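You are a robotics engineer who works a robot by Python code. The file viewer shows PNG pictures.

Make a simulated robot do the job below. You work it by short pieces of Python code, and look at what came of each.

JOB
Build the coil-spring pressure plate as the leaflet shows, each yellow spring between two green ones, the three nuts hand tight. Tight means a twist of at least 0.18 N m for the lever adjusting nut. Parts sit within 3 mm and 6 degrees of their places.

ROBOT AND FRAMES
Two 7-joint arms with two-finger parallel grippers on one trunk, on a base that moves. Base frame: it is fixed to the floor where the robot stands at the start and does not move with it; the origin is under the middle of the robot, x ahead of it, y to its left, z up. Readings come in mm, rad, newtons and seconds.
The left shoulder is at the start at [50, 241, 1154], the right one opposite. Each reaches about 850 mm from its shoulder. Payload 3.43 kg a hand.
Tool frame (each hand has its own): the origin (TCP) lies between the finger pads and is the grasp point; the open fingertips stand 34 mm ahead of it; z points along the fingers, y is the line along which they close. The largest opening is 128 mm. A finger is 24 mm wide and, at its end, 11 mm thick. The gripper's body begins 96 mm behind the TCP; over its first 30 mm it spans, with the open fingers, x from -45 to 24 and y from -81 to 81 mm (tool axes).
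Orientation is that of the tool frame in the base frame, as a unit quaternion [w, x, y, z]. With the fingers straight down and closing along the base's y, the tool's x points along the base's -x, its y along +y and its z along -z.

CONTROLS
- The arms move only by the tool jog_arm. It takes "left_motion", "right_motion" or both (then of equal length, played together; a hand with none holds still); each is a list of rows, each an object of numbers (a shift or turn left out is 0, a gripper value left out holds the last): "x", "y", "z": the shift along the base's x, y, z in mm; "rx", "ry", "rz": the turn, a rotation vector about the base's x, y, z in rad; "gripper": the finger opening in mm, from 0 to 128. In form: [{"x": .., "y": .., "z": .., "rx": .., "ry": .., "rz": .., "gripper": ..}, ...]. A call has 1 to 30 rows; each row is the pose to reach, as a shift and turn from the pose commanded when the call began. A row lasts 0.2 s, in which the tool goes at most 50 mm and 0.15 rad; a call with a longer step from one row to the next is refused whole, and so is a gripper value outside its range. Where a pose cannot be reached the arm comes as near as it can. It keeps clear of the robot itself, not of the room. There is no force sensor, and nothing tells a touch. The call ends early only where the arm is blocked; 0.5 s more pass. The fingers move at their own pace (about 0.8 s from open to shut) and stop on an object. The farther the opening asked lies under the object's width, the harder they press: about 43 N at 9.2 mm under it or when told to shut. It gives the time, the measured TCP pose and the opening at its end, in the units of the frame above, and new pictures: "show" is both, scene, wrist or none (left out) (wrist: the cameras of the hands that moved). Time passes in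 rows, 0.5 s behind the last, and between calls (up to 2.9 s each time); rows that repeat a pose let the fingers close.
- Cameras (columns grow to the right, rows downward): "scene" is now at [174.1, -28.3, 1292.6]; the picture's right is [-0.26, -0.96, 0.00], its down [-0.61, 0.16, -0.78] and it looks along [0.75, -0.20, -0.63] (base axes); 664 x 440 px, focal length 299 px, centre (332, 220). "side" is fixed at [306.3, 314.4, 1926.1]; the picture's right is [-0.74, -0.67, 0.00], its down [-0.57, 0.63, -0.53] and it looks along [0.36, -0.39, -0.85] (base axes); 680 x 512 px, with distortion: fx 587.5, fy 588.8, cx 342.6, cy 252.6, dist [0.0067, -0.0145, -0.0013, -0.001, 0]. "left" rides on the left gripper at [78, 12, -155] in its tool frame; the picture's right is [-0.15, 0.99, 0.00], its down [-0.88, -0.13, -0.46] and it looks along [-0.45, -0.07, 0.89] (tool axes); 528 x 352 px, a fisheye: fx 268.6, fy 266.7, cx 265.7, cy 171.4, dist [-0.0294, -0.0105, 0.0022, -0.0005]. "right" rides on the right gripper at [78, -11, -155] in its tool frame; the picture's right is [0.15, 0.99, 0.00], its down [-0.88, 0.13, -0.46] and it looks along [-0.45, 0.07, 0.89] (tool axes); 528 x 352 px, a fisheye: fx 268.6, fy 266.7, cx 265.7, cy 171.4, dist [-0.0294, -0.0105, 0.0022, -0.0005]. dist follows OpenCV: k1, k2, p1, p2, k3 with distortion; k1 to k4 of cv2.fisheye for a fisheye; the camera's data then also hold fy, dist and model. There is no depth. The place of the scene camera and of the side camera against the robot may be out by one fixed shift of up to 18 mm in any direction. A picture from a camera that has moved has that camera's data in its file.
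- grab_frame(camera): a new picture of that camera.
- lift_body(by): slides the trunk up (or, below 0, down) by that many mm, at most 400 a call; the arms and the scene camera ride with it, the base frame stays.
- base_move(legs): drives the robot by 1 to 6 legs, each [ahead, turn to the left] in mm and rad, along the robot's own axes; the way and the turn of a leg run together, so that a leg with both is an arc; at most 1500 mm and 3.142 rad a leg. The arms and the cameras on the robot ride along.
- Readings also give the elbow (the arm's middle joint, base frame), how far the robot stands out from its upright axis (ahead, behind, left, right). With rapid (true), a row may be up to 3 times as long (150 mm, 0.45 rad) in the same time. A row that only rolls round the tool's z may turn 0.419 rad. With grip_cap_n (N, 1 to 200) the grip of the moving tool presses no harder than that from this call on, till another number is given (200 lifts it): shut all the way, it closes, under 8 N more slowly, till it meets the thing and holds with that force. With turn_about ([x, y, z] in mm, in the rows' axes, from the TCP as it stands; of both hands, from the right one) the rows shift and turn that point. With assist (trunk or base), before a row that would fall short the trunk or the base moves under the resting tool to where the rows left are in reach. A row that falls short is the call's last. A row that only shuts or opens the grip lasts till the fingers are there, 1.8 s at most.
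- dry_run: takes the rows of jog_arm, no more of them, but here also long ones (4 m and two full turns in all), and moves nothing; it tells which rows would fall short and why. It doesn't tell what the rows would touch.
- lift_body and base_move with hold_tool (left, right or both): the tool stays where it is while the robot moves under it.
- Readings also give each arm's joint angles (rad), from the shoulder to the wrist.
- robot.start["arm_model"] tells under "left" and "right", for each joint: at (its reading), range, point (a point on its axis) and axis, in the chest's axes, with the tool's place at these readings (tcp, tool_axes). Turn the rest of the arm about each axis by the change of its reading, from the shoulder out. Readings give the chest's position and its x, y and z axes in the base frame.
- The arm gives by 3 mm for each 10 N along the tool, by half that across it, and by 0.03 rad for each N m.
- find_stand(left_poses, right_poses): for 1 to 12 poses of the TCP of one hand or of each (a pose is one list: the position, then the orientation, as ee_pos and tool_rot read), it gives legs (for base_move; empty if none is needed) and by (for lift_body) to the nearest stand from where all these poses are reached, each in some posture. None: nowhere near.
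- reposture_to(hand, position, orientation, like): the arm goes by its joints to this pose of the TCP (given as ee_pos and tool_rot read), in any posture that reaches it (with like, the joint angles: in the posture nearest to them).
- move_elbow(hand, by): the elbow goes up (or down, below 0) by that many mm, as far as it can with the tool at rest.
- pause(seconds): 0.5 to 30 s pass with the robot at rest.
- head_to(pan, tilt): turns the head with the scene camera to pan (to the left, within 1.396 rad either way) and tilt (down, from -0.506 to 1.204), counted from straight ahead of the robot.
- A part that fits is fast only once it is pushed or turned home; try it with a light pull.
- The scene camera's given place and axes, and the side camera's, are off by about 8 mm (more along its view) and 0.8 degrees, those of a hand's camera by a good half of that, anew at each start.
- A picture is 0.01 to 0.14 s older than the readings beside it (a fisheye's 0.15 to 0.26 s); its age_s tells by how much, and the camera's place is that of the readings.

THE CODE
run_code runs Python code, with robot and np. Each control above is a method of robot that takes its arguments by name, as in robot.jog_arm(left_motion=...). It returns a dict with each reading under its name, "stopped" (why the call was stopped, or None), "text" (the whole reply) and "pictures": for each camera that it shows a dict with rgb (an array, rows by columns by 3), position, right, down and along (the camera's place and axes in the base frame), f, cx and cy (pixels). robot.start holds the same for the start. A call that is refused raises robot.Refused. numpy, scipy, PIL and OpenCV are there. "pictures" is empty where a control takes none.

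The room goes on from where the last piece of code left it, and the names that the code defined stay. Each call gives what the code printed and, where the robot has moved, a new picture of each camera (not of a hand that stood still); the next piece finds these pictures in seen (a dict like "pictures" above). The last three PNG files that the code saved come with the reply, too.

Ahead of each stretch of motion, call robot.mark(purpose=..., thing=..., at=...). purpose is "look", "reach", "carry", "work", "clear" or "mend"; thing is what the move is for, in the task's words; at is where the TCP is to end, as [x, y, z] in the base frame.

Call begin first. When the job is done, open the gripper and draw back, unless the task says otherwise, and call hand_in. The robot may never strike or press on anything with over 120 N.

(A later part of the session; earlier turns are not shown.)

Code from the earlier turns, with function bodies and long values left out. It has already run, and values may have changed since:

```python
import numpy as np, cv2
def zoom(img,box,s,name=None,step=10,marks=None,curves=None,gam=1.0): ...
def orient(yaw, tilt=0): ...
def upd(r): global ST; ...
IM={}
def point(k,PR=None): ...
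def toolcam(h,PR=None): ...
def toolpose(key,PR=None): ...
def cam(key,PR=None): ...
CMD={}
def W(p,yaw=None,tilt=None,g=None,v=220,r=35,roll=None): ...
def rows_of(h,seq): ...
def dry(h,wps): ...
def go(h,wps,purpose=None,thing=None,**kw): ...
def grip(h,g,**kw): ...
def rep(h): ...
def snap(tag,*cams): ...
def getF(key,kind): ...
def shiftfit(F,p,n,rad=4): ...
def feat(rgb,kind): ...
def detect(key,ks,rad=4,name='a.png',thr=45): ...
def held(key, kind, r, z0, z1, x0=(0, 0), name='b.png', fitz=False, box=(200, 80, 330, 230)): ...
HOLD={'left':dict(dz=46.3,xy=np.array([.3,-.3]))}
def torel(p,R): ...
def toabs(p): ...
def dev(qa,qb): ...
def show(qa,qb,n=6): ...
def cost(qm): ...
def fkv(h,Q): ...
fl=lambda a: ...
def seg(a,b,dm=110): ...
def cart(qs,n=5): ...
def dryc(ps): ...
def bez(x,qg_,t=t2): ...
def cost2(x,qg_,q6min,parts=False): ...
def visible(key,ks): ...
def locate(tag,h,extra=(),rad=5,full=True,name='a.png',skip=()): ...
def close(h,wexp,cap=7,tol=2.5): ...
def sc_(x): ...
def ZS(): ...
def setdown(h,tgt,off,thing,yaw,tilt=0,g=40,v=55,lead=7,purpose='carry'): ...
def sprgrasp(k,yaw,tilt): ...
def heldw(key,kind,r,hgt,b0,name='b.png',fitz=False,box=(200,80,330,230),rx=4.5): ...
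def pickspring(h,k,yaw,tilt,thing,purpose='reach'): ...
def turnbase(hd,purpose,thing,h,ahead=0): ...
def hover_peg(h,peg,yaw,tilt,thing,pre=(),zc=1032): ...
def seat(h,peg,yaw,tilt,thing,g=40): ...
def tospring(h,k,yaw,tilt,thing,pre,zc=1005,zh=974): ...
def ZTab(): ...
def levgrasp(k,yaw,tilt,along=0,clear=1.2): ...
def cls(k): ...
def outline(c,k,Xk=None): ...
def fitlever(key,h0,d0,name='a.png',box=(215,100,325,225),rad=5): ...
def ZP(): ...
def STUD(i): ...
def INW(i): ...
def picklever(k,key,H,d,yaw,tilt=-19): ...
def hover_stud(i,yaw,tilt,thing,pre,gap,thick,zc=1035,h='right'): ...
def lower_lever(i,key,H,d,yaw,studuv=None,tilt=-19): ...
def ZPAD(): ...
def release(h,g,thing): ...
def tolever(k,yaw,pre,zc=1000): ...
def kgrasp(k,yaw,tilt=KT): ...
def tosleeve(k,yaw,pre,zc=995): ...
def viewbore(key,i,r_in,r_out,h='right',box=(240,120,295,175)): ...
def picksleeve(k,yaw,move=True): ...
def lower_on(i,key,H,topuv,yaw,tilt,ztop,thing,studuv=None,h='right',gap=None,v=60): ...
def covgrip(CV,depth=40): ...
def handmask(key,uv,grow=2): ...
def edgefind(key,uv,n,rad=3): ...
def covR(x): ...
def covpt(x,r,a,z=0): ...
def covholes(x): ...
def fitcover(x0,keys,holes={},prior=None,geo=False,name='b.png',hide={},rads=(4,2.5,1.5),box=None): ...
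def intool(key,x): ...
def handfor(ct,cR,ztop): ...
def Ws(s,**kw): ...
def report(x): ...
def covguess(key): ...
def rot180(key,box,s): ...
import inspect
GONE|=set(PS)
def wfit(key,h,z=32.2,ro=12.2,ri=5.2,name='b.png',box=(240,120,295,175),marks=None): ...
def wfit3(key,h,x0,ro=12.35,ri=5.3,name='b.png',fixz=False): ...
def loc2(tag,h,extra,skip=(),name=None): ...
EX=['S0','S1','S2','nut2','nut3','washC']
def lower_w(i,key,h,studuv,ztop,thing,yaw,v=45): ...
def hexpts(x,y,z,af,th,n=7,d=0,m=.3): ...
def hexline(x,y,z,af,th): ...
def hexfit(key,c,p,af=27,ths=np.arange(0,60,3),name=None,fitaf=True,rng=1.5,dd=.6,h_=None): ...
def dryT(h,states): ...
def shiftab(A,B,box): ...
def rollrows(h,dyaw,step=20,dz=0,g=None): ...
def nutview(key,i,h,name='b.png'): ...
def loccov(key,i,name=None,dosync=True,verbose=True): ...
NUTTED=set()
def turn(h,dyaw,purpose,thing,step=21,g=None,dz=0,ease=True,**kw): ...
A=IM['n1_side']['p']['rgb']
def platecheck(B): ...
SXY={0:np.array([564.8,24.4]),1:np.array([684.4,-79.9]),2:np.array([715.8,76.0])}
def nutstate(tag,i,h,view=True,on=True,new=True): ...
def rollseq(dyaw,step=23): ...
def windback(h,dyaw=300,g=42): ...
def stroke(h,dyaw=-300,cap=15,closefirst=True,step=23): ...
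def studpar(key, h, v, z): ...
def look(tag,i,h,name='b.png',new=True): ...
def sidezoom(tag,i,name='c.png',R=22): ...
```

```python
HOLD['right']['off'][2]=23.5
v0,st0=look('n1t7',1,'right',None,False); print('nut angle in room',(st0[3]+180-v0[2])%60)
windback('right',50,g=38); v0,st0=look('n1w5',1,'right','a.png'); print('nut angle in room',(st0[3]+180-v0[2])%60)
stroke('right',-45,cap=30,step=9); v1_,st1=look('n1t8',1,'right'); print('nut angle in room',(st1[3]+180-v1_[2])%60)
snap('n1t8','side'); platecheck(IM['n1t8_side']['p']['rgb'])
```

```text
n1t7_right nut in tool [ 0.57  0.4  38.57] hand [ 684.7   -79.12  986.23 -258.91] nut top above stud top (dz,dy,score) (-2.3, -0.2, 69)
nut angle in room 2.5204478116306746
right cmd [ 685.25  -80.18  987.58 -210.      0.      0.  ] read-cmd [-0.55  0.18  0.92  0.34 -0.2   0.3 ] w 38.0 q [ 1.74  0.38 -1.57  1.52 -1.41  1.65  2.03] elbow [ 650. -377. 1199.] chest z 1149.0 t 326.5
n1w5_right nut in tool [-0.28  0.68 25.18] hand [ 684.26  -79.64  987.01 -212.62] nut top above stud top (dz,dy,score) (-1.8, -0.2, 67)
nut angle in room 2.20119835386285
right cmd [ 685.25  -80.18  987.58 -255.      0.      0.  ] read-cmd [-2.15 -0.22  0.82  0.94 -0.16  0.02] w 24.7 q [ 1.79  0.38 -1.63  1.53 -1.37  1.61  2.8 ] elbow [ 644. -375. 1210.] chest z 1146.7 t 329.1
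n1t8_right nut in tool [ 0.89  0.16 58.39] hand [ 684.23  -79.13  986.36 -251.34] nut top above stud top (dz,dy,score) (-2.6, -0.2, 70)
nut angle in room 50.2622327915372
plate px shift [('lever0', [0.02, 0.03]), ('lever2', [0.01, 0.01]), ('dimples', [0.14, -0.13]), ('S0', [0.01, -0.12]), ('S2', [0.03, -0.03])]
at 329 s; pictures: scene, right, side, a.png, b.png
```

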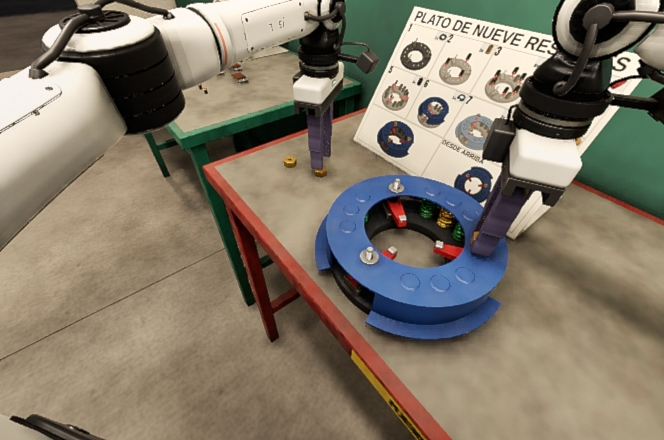

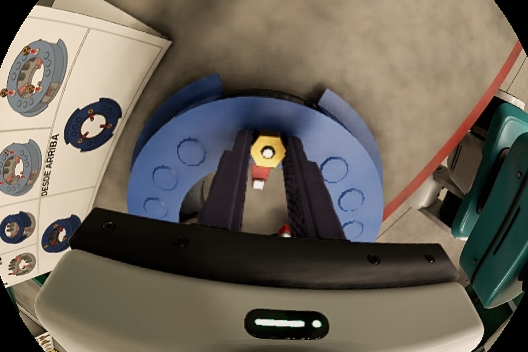

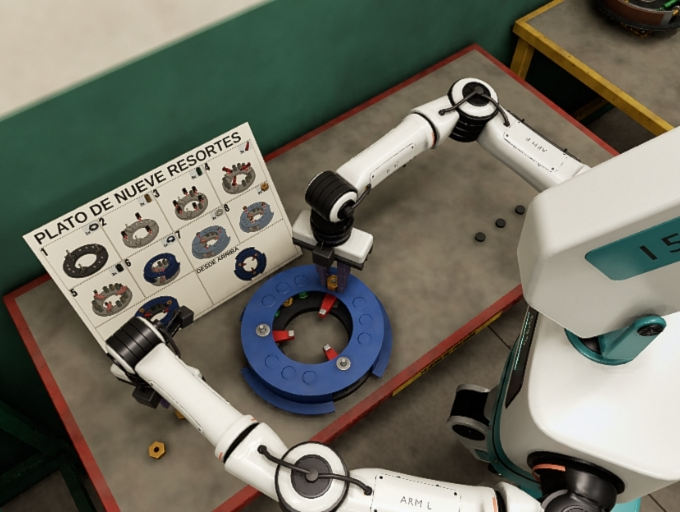

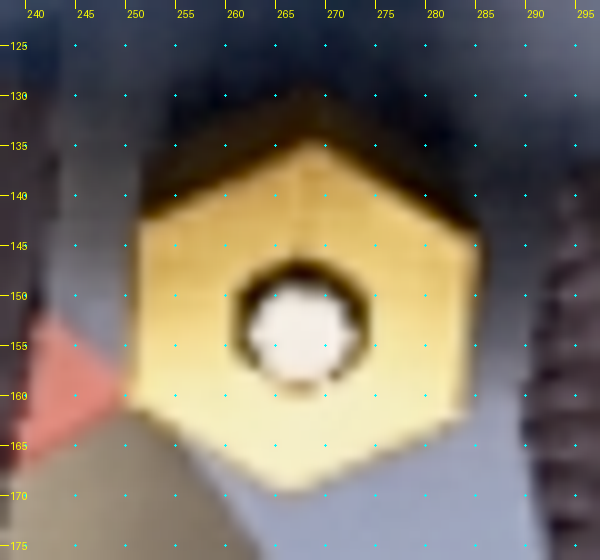

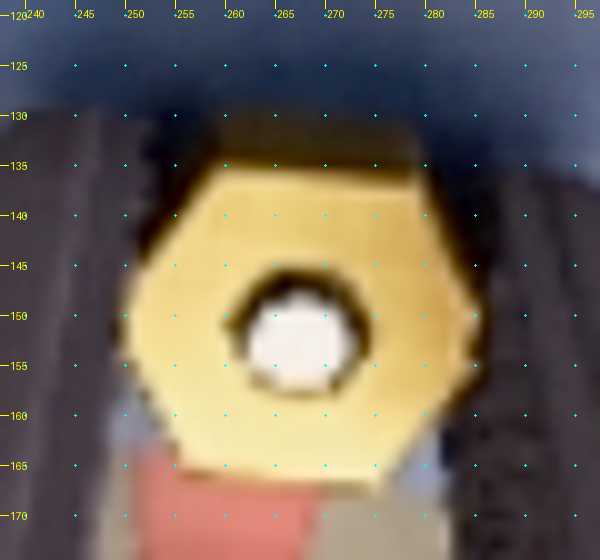

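```python
release('right',42,'nut'); v_,st_=look('n1r',1,'right','a.png'); print('nut angle in room',(st_[3]+180-v_[2])%60)
NUTTED.add('S1'); s=CMD['right']
go('right',[W([s[0],s[1],1035],v=140,r=25),W([650,-290,1060],-235,0)],'clear','nut')
kn2=loc2('n2h2','left',EX); v2,_=hexfit(kn2,cam(kn2),point('nut2'),af=25,name='b.png',h_=-12.8,fitaf=False)
sidezoom('n1done',1)
```

```text
right width 41.6 None
n1r_right nut in tool [ 0.77  0.07 58.33] hand [ 684.21  -79.14  986.46 -254.14] nut top above stud top (dz,dy,score) (-2.0, 0.0, 70)
nut angle in room 47.529662008695055
right cmd [ 650. -290. 1060. -235.    0.    0.] read-cmd [0.4  1.   1.5  0.13 0.05 0.15] w 41.6 q [ 1.92  1.03 -1.47  2.02 -1.22  1.85  2.37] elbow [ 586. -570. 1207.] chest z 1146.7 t 331.8
n2h2_left {'nut2': ([1.1, 0.3], 126), 'nut3': ([0.4, 0.7], 149)}
n2h2_left {'nut2': ([0.2, -0.2], 127), 'nut3': ([-0.3, 0.2], 149)}
seen-cmd [ 0.06  0.08 -0.59 -0.13  0.01 -0.07] bad {}
n2h2_left hex [732.55 264.45  23.    25.  ] 110
at 332 s; pictures: scene, right, side, a.png, b.png, c.png
```

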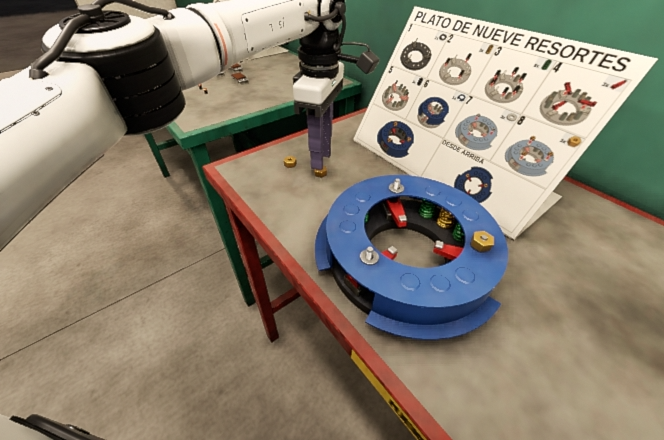

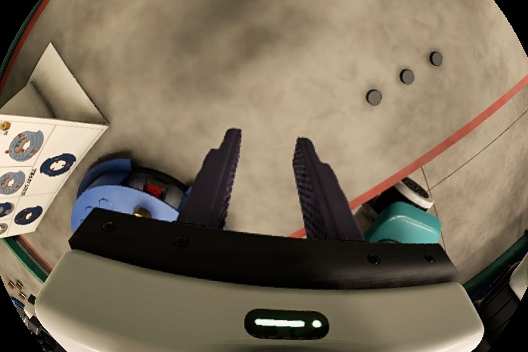

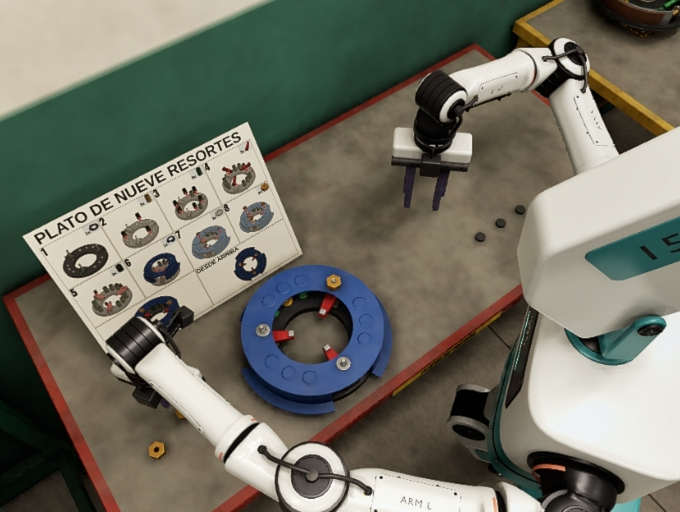

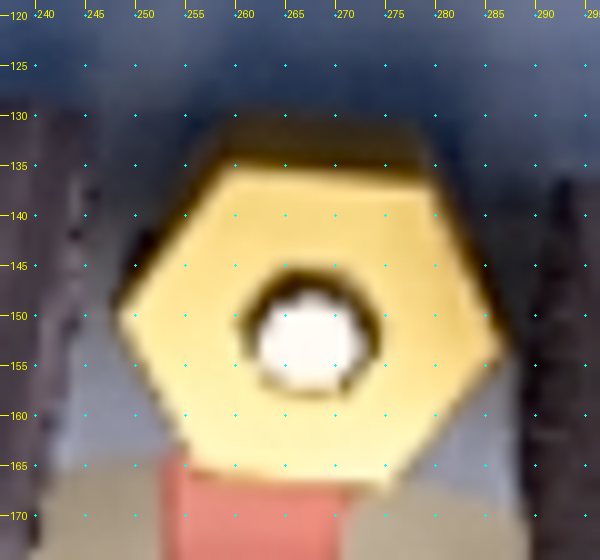

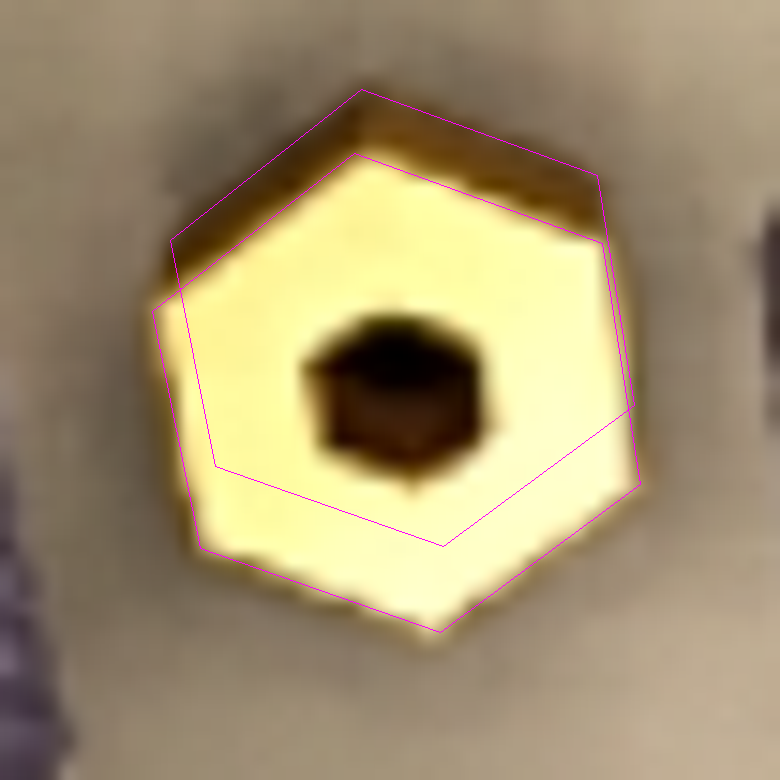

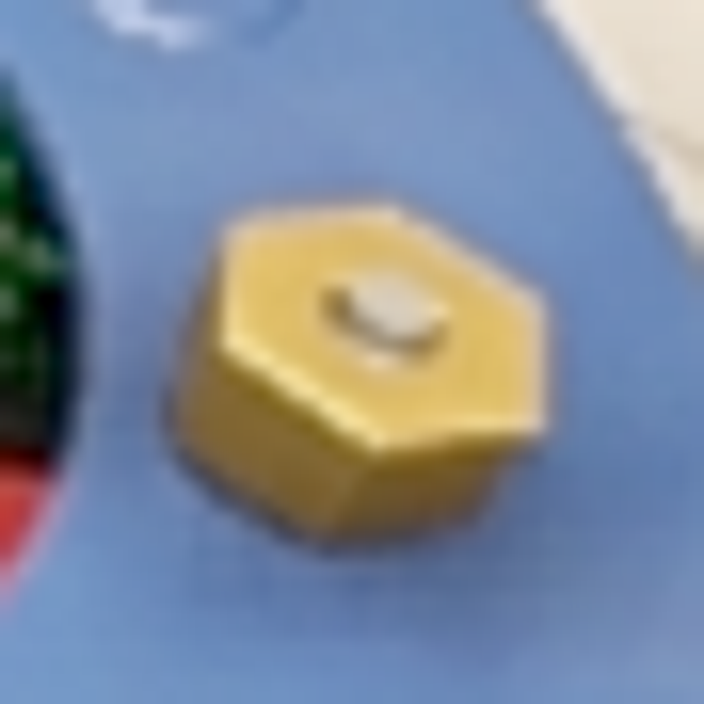

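```python
p=np.array([732.5,264.4])
go('left',[W([p[0],p[1],930],142.4,0,v=80,r=4),W([p[0],p[1],916.0],v=40)],'reach','nut')
kg=loc2('n2g','left',EX); pt,Rt=toolpose(kg); x0=Rt.T@(point('nut2')-pt); print(x0)
v,_=hexfit(kg,toolcam('left'),x0,af=25,name='a.png',h_=12.8)
if abs(v[0])<1.0 and abs(v[1])<3:
    close('left',24.9,cap=15,tol=1.0); rep('left'); snap('n2g2','left'); v,_=hexfit('n2g2_left',toolcam('left'),[0,0,x0[2]],af=25,name='b.png',h_=12.8)
```

```text
left cmd [732.5 264.4 916.  142.4   0.    0. ] read-cmd [-0.3   1.3   1.1   0.15  0.18 -0.18] w 38.3 q [ 1.59  0.27 -1.61  0.58 -1.53  1.57 -0.71] elbow [ 437.  231. 1153.] chest z 1146.8 t 333.5
n2g_left {'nut2': ([-0.2, -0.4], 106)}
n2g_left {'nut2': ([-0.0, -0.0], 106)}
seen-cmd [-0.52  0.79  1.76  0.06  0.15 -0.11] bad {}
[ 0.97  0.29 26.16]
n2g_left hex [ 1.09 -0.2   0.16 24.87] 110
at 334 s; pictures: scene, left, side, a.png
```

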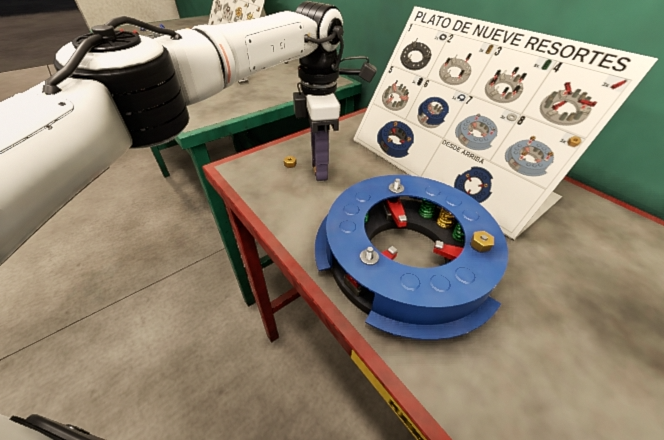

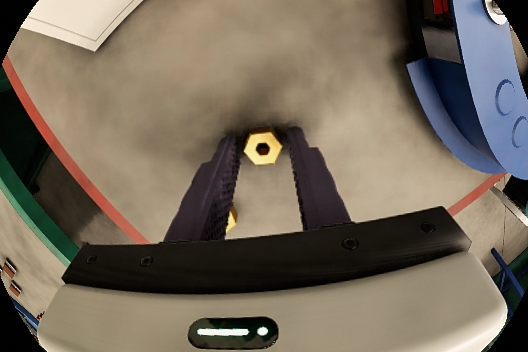

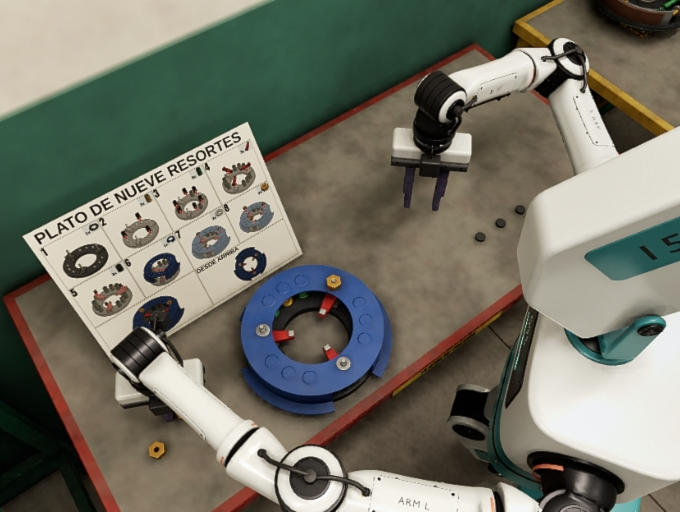

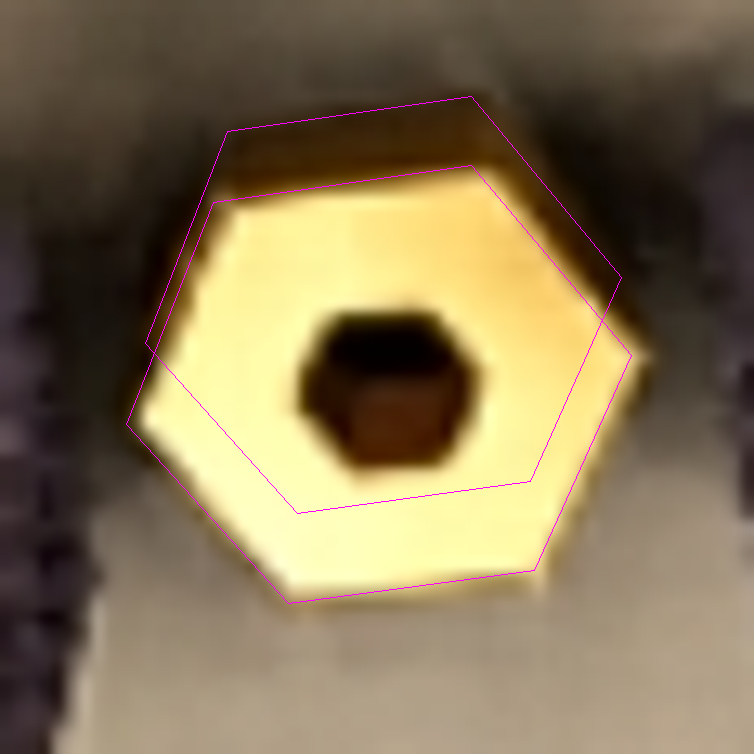

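```python
exec(inspect.getsource(hexfit).replace(".clip(0,110).mean()",".__pow__(.7).mean()*3"))
v,_=hexfit(kg,toolcam('left'),[1,0,25.9],af=25,h_=12.8,fitaf=False); print(v)
s=CMD['left']; d=orient(142.4,0)@np.array([v[0],v[1],1.8])
go('left',[W(s[:3]+d,v=15)],'reach','nut')
close('left',24.9,cap=15,tol=1.0); rep('left'); kg=loc2('n2g2','left',EX); pt,Rt=toolpose(kg); x0=Rt.T@(point('nut2')-pt); print(x0); v,_=hexfit(kg,toolcam('left'),[0,0,x0[2]],af=25,name='b.png',h_=12.8,fitaf=False)
```

```text
n2g_left hex [ 1.1   0.41  1.32 25.  ] 105
[ 1.1   0.41  1.32 25.  ]
left cmd [732.61 264.19 915.96 142.46   0.15  -0.11] read-cmd [ 0.99 -0.89 -1.16 -0.01  0.03 -0.07] w 38.3 q [ 1.59  0.26 -1.61  0.56 -1.53  1.57 -0.71] elbow [ 436.  224. 1153.] chest z 1146.7 t 334.0
left width 24.8 None
left cmd [732.61 264.19 915.96 142.46   0.15  -0.11] read-cmd [ 0.99 -0.79 -1.26  0.09  0.03 -0.07] w 24.8 q [ 1.59  0.26 -1.61  0.56 -1.53  1.57 -0.71] elbow [ 435.  225. 1151.] chest z 1146.7 t 335.8
n2g2_left {'nut2': ([1.3, 0.9], 86)}
n2g2_left {'nut2': ([0.1, 0.1], 86)}
seen-cmd [ 1.78 -1.07 -0.76  0.03  0.02  0.  ] bad {}
[-2.2   0.1  23.61]
n2g2_left hex [-1.58  0.21 -0.61 25.  ] 85
at 336 s; pictures: scene, left, side, b.png
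```

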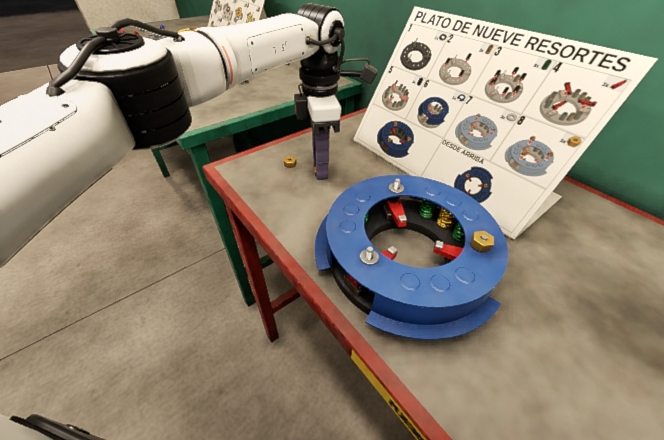

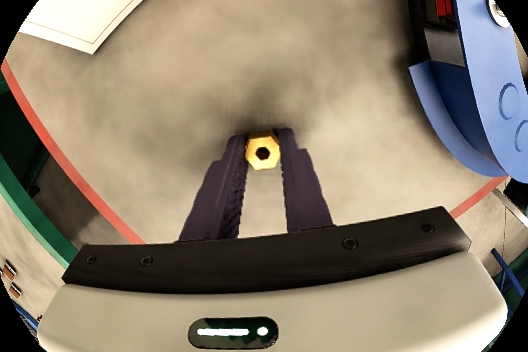

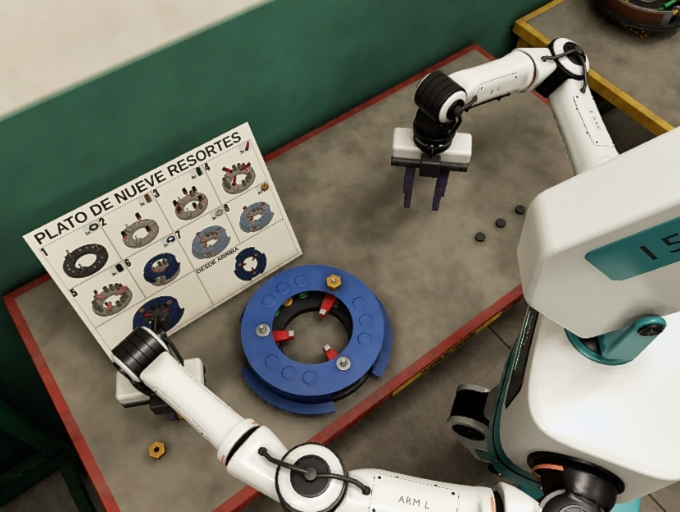

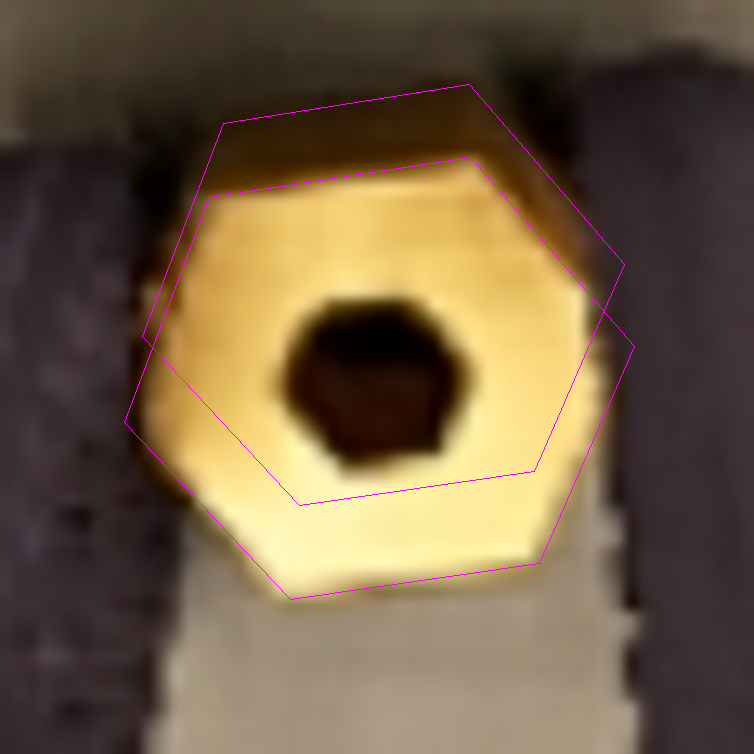

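```python
HOLD['left']=dict(off=np.array([-1.5,.2,23.4])); GONE.add('nut2')
s=CMD['left']; S=np.r_[SXY[2],STUD(2)[2]]; ph=S+[0,0,5+12.8]-orient(312,0)@HOLD['left']['off']
go('left',[W([s[0],s[1],s[2]+10],v=60,r=5),W([s[0]-2,s[1]-25,1015],195,0,v=180,r=45),W([ph[0]+1,ph[1]+14,ph[2]+14],304,0,r=14),W(ph,312,0,v=70)],'carry','nut')
snap('n2s','left'); key='n2s_left'; st=loccov(key,2,name='a.png',dosync=False); nutview(key,2,'left'); v,_=hexfit(key,toolcam('left'),HOLD['left']['off'],af=25,h_=12.8,fitaf=False)
sidezoom('n2s',2)
```

```text
left cmd [ 714.65   76.98 1006.98  312.      0.      0.  ] read-cmd [-0.95 -0.38  0.42 -0.05  0.06  0.15] w 24.9 q [ 1.8   0.17 -1.66  1.03 -1.35  1.65  2.79] elbow [ 441.  201. 1214.] chest z 1145.2 t 341.6
n2s_left hand [ 712.73   77.33 1006.59  311.83    0.04    0.26] seen-cmd [-1.92  0.35 -0.4  -0.17  0.04  0.26] sd [0.44 0.28 0.64] n [73, 32] ['S0'] mad 0.19
nut top - stud top [-1.87  0.44 17.41]
n2s_left hex [-1.16 -0.1   0.95 25.  ] 57
at 342 s; pictures: scene, left, side, a.png, b.png, c.png
```

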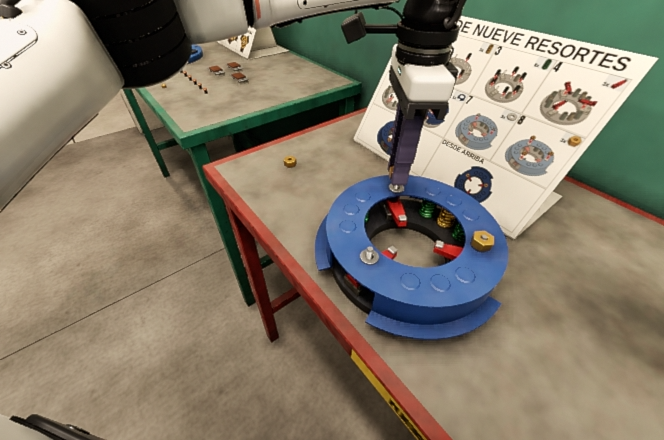

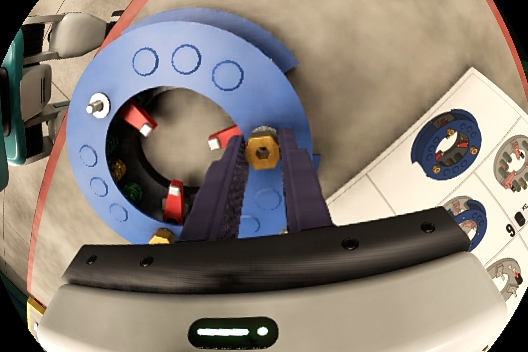

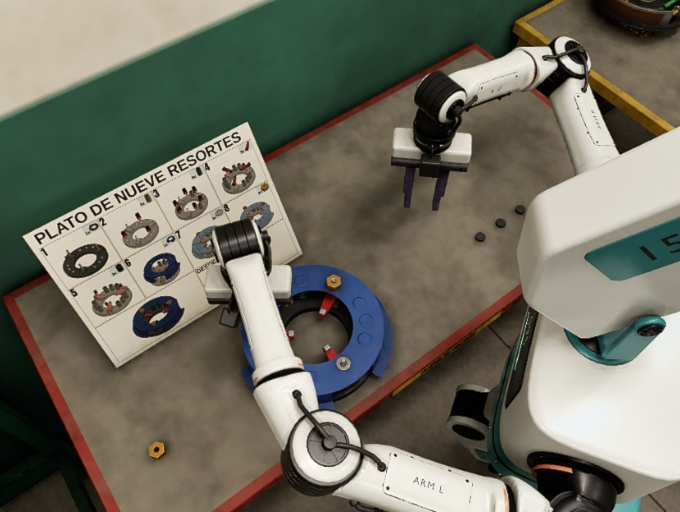

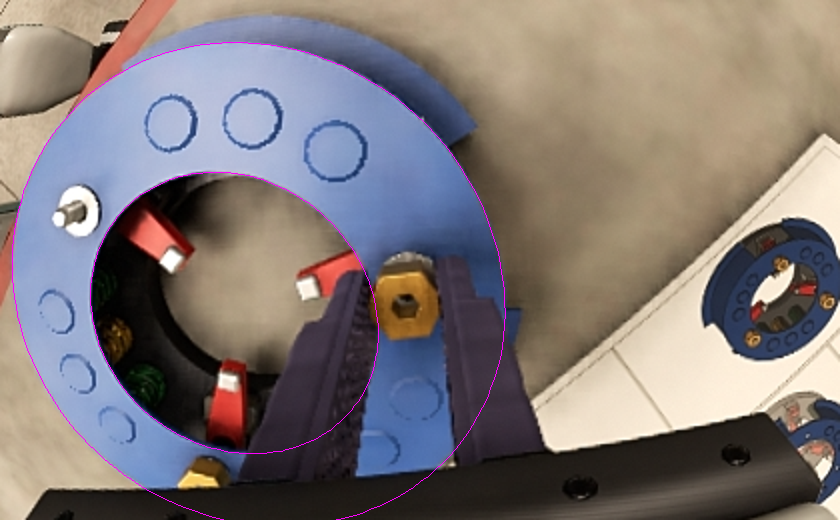

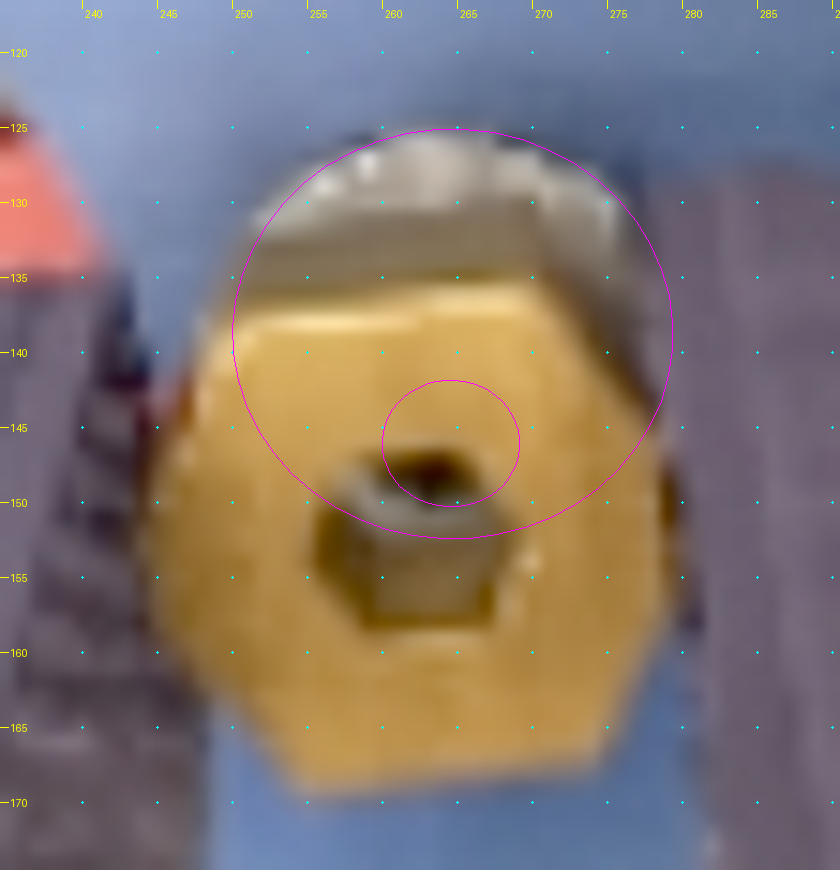

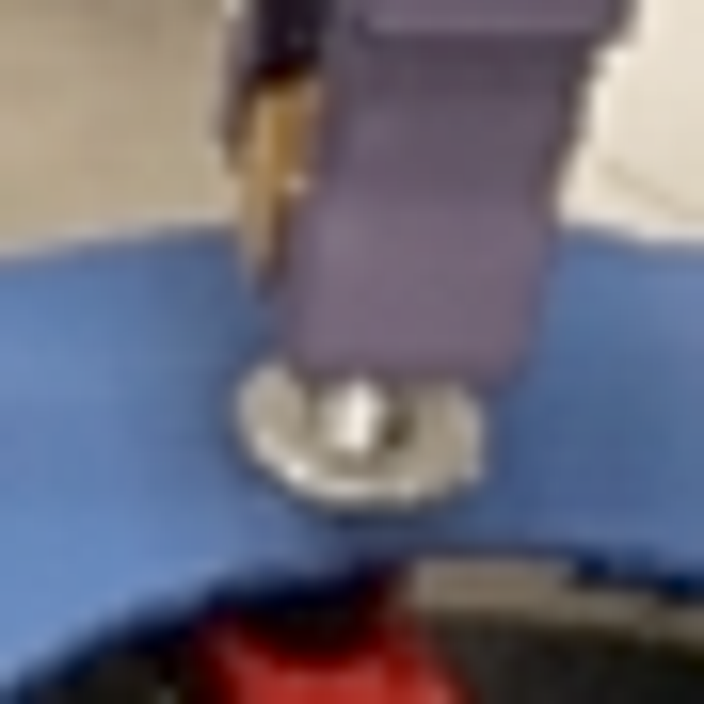

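```python
HOLD['left']['off']=np.array([-1.2,0,23.4])
s=CMD['left'].copy()
go('left',[W([s[0]+1.1,s[1]-.7,s[2]-2],v=12,r=.5),W([s[0]+1.1,s[1]-.7,s[2]-9],v=15)],'carry','nut')
snap('n2d','left'); key='n2d_left'; st=loccov(key,2,dosync=False); nutview(key,2,'left'); v,_=hexfit(key,toolcam('left'),HOLD['left']['off'],af=25,h_=12.8,fitaf=False)
```

```text
left cmd [715.75  76.28 997.98 312.     0.     0.  ] read-cmd [-0.15  1.22 -0.18 -0.26  0.1   0.05] w 24.9 q [ 1.79  0.17 -1.67  1.03 -1.36  1.63  2.79] elbow [ 440.  200. 1213.] chest z 1145.2 t 342.7
n2d_left hand [714.07  76.8  998.13 311.75   0.13   0.21] seen-cmd [-1.68  0.52  0.15 -0.25  0.13  0.21] sd [0.41 0.27 0.58] n [70, 30] ['S0'] mad 0.14
nut top - stud top [-0.86 -0.03  8.95]
n2d_left hex [-1.16 -0.17  0.61 25.  ] 59
at 343 s; pictures: scene, left, side, b.png
```

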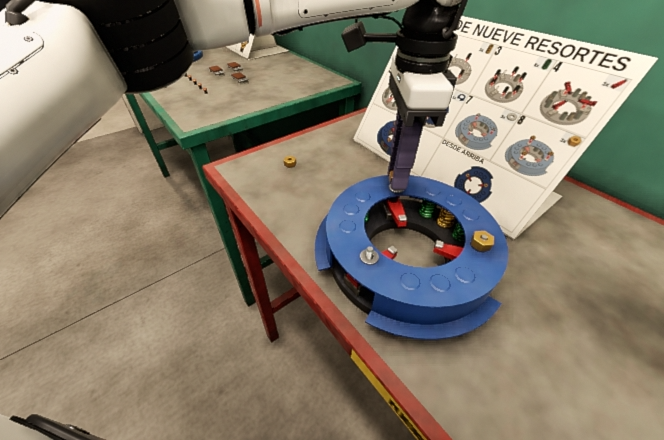

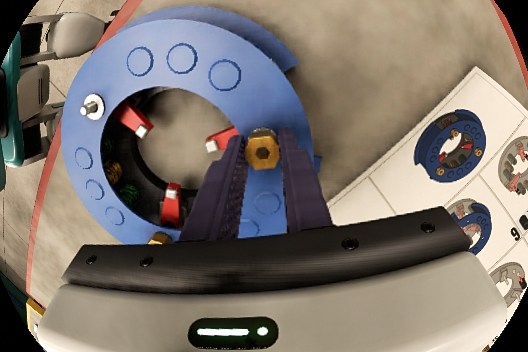

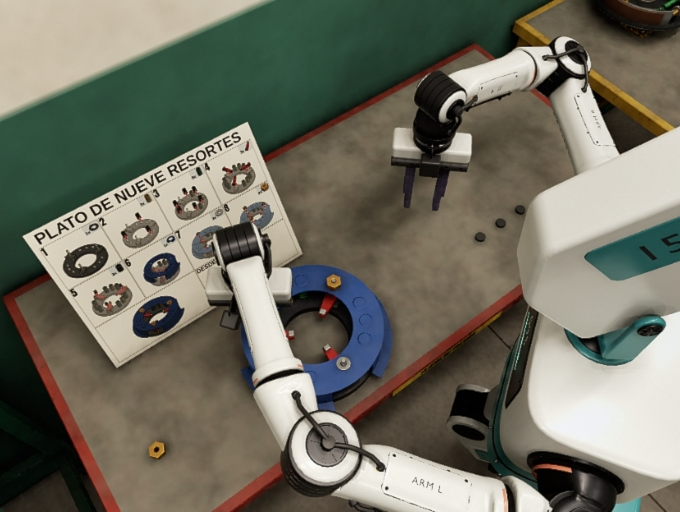

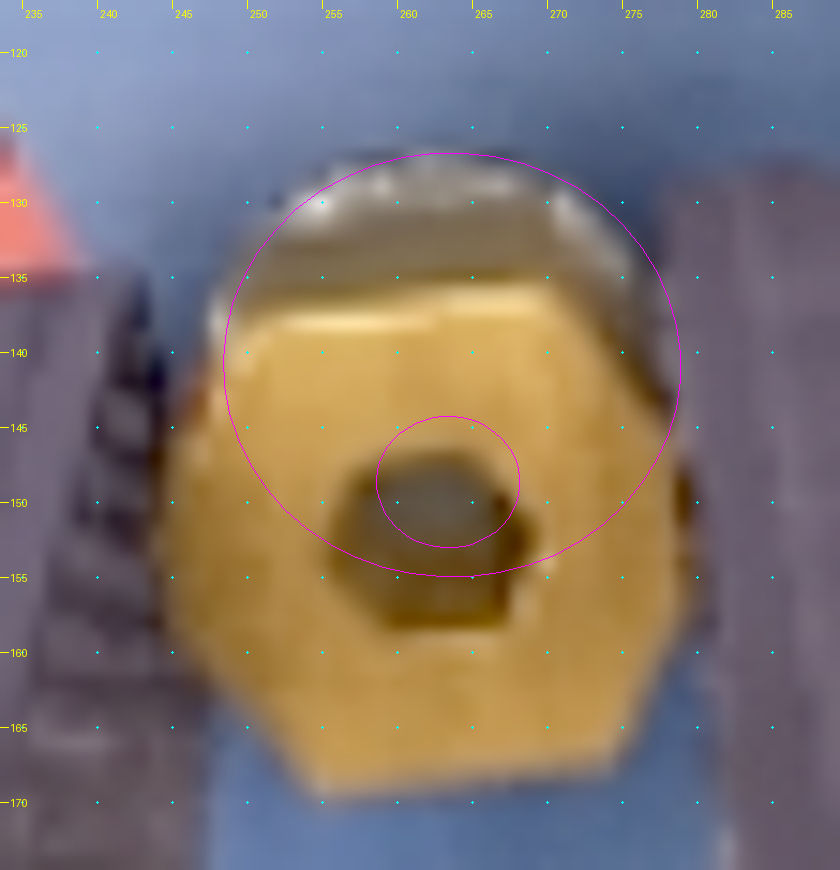

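```python
s=CMD['left'].copy()
go('left',[W([s[0]+.6,s[1]-.8,s[2]-8.6],v=15)],'carry','nut')
v,st=look('n2e',2,'left'); print('nut top z',st[2]-HOLD['left']['off'][2],'room angle',(st[3]+180-v[2])%60)
```

```text
left cmd [716.35  75.48 989.38 312.     0.     0.  ] read-cmd [-1.75  0.72  2.32 -0.26  0.21  0.09] w 24.7 q [ 1.78  0.18 -1.67  1.03 -1.36  1.62  2.79] elbow [ 442.  203. 1207.] chest z 1145.3 t 343.5
n2e_left nut in tool [-1.2  -0.13  0.32] hand [714.75  76.06 992.08 311.23] nut top above stud top (dz,dy,score) (1.5, 0.2, 20)
nut top z 968.6776750807087 room angle 10.90386389026321
at 344 s; pictures: scene, left, side, b.png
```

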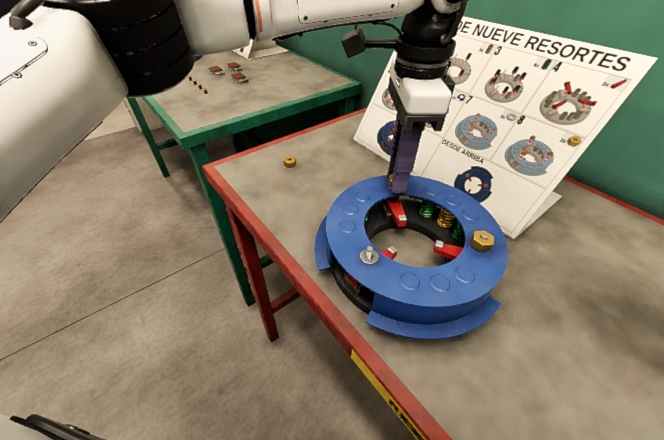

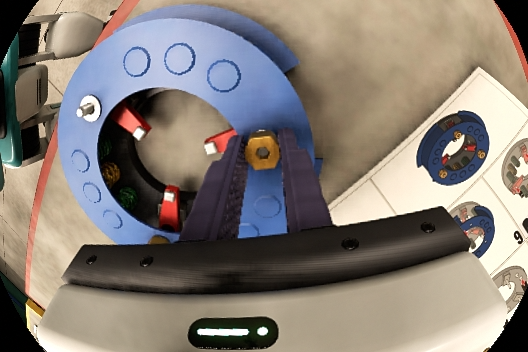

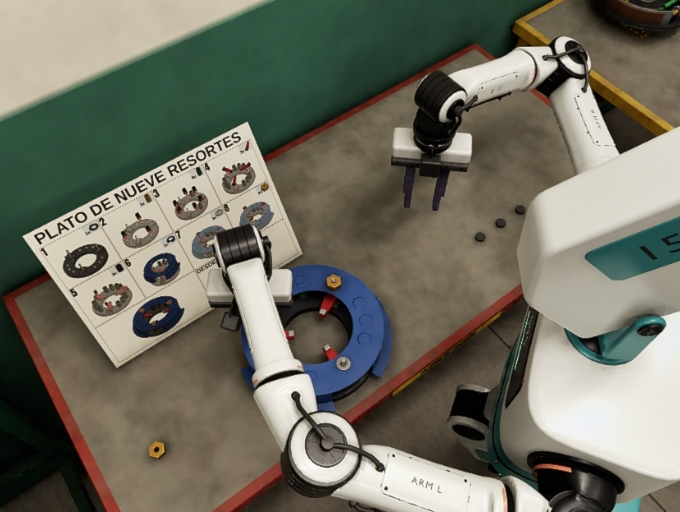

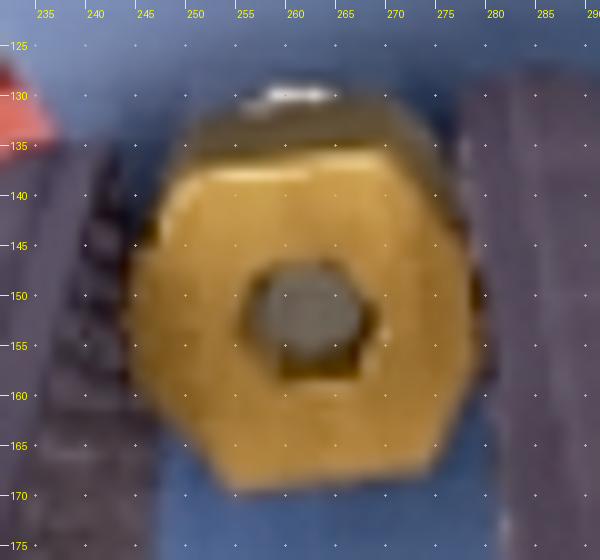

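```python
stroke('left',-325,closefirst=False); v,st=look('n2t1',2,'left'); print('nut top z',st[2]-HOLD['left']['off'][2])
snap('n2t1','side'); B=IM['n2t1_side']['p']['rgb']; print([(nm,np.round(shiftab(A,B,box)[0],2).tolist()) for nm,box in (('lever0',(318,340,338,362)),('dimples2',(350,293,378,348)),('S0',(333,353,354,374)))])
```

```text
left cmd [716.35  75.48 989.38 -13.     0.     0.  ] read-cmd [-2.25  0.62  1.42  0.26 -0.23 -0.03] w 24.6 q [ 1.69  0.17 -1.5   1.02 -1.51  1.71 -2.87] elbow [ 446.  201. 1181.] chest z 1145.2 t 347.1
n2t1_left nut in tool [-1.03 -0.07 -0.02] hand [713.83  73.45 990.1  -13.86] nut top above stud top (dz,dy,score) (0.8, 0.0, 58)
nut top z 966.6968196276595
[('lever0', [0.01, -0.01]), ('dimples2', [0.01, 0.04]), ('S0', [-0.02, -0.14])]
at 347 s; pictures: scene, left, side, b.png
```

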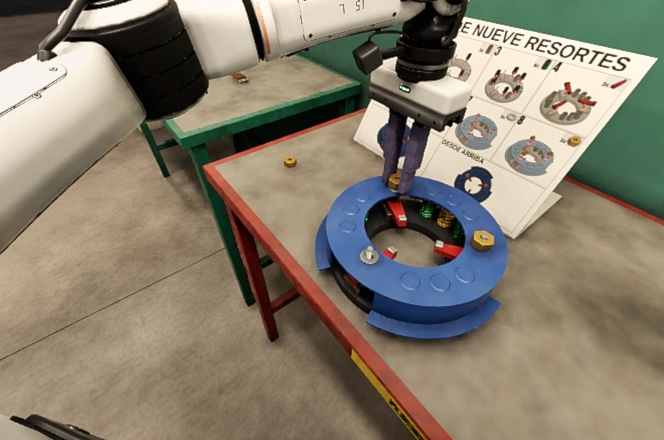

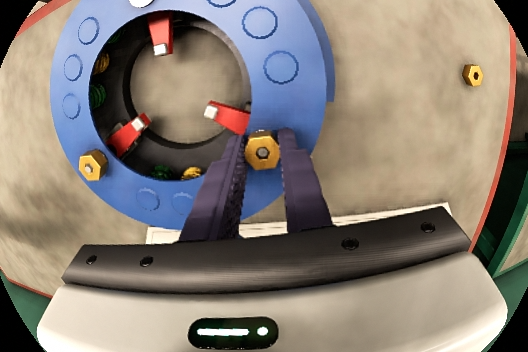

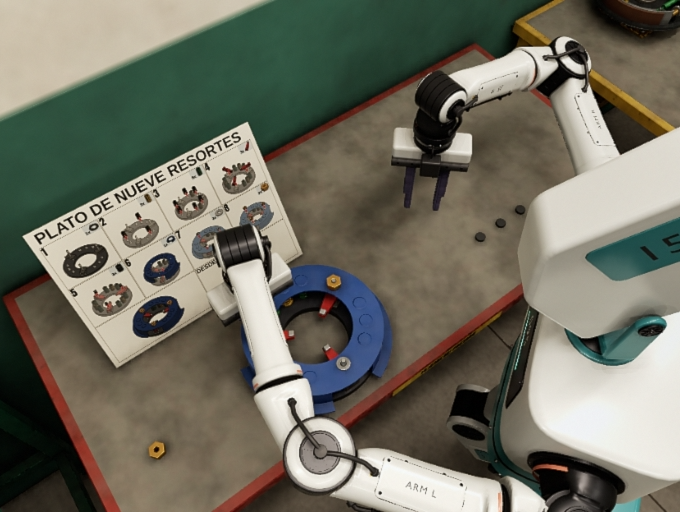

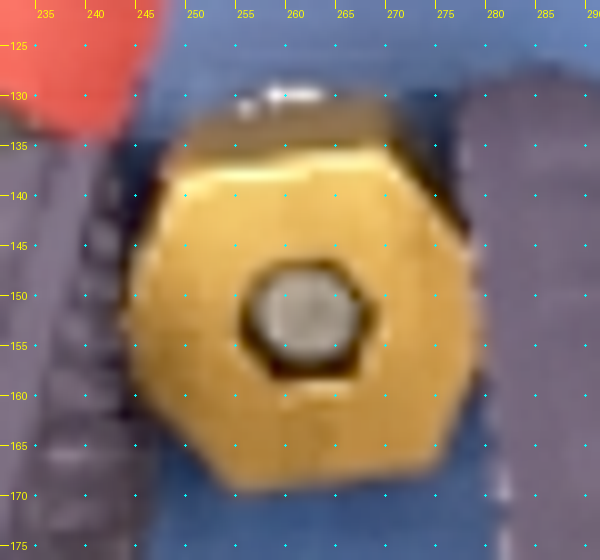

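```python
def stroke(h,dyaw=-300,cap=15,closefirst=True,step=23,dz=0):
    A_=rollseq(dyaw,step); mk=lambda dz:([dict(gripper=0.)] if closefirst else [])+[dict(rz=float(a),z=float(dz*a/A_[-1])) for a in A_]
    t=robot.dry_run(**{h+'_motion':mk(dz)})['text']
    if 'every row' not in t: raise RuntimeError(t)
    robot.mark(purpose='work',thing='nut',at=fl(CMD[h][:3]+[0,0,dz]))
    try: r=robot.jog_arm(**{h+'_motion':mk(dz)},grip_cap_n=cap)
    except robot.Refused as e:
        print('refused',e); dz=0; r=robot.jog_arm(**{h+'_motion':mk(0)},grip_cap_n=cap)
    upd(r); CMD[h][3]+=dyaw; CMD[h][2]+=dz; rep(h)
    if r['stopped']: print(r['text']); raise RuntimeError('stopped')
HOLD['left']['off']=np.array([0,0,22.5])
windback('left'); v,st=look('n2w1',2,'left','a.png')
if abs(v[0])<2.2 and abs(v[1])<3.5 and abs((v[2]+30)%60-30)<7:
    stroke('left',dz=-.9); v,st=look('n2t2',2,'left')
```

```text
left cmd [716.35  75.48 989.38 287.     0.     0.  ] read-cmd [-0.95 -0.88 -0.08  0.09 -0.04  0.25] w 41.4 q [ 1.74  0.17 -1.62  1.04 -1.42  1.64  2.37] elbow [ 444.  200. 1202.] chest z 1149.3 t 351.1
n2w1_left nut in tool [-0.46 -0.86 58.06] hand [715.14  75.35 987.91 284.63] nut top above stud top (dz,dy,score) (0.8, 0.2, 67)
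left cmd [716.35  75.48 988.48 -13.     0.     0.  ] read-cmd [-0.85  1.12 -0.18  0.03  0.1   0.13] w 24.7 q [ 1.68  0.18 -1.5   1.04 -1.53  1.7  -2.86] elbow [ 448.  205. 1184.] chest z 1148.2 t 356.3
n2t2_left nut in tool [-0.23 -0.07 -0.64] hand [714.62  74.42 986.04 -12.6 ] nut top above stud top (dz,dy,score) (-0.3, 0.0, 67)
at 356 s; pictures: scene, left, side, a.png, b.png
```

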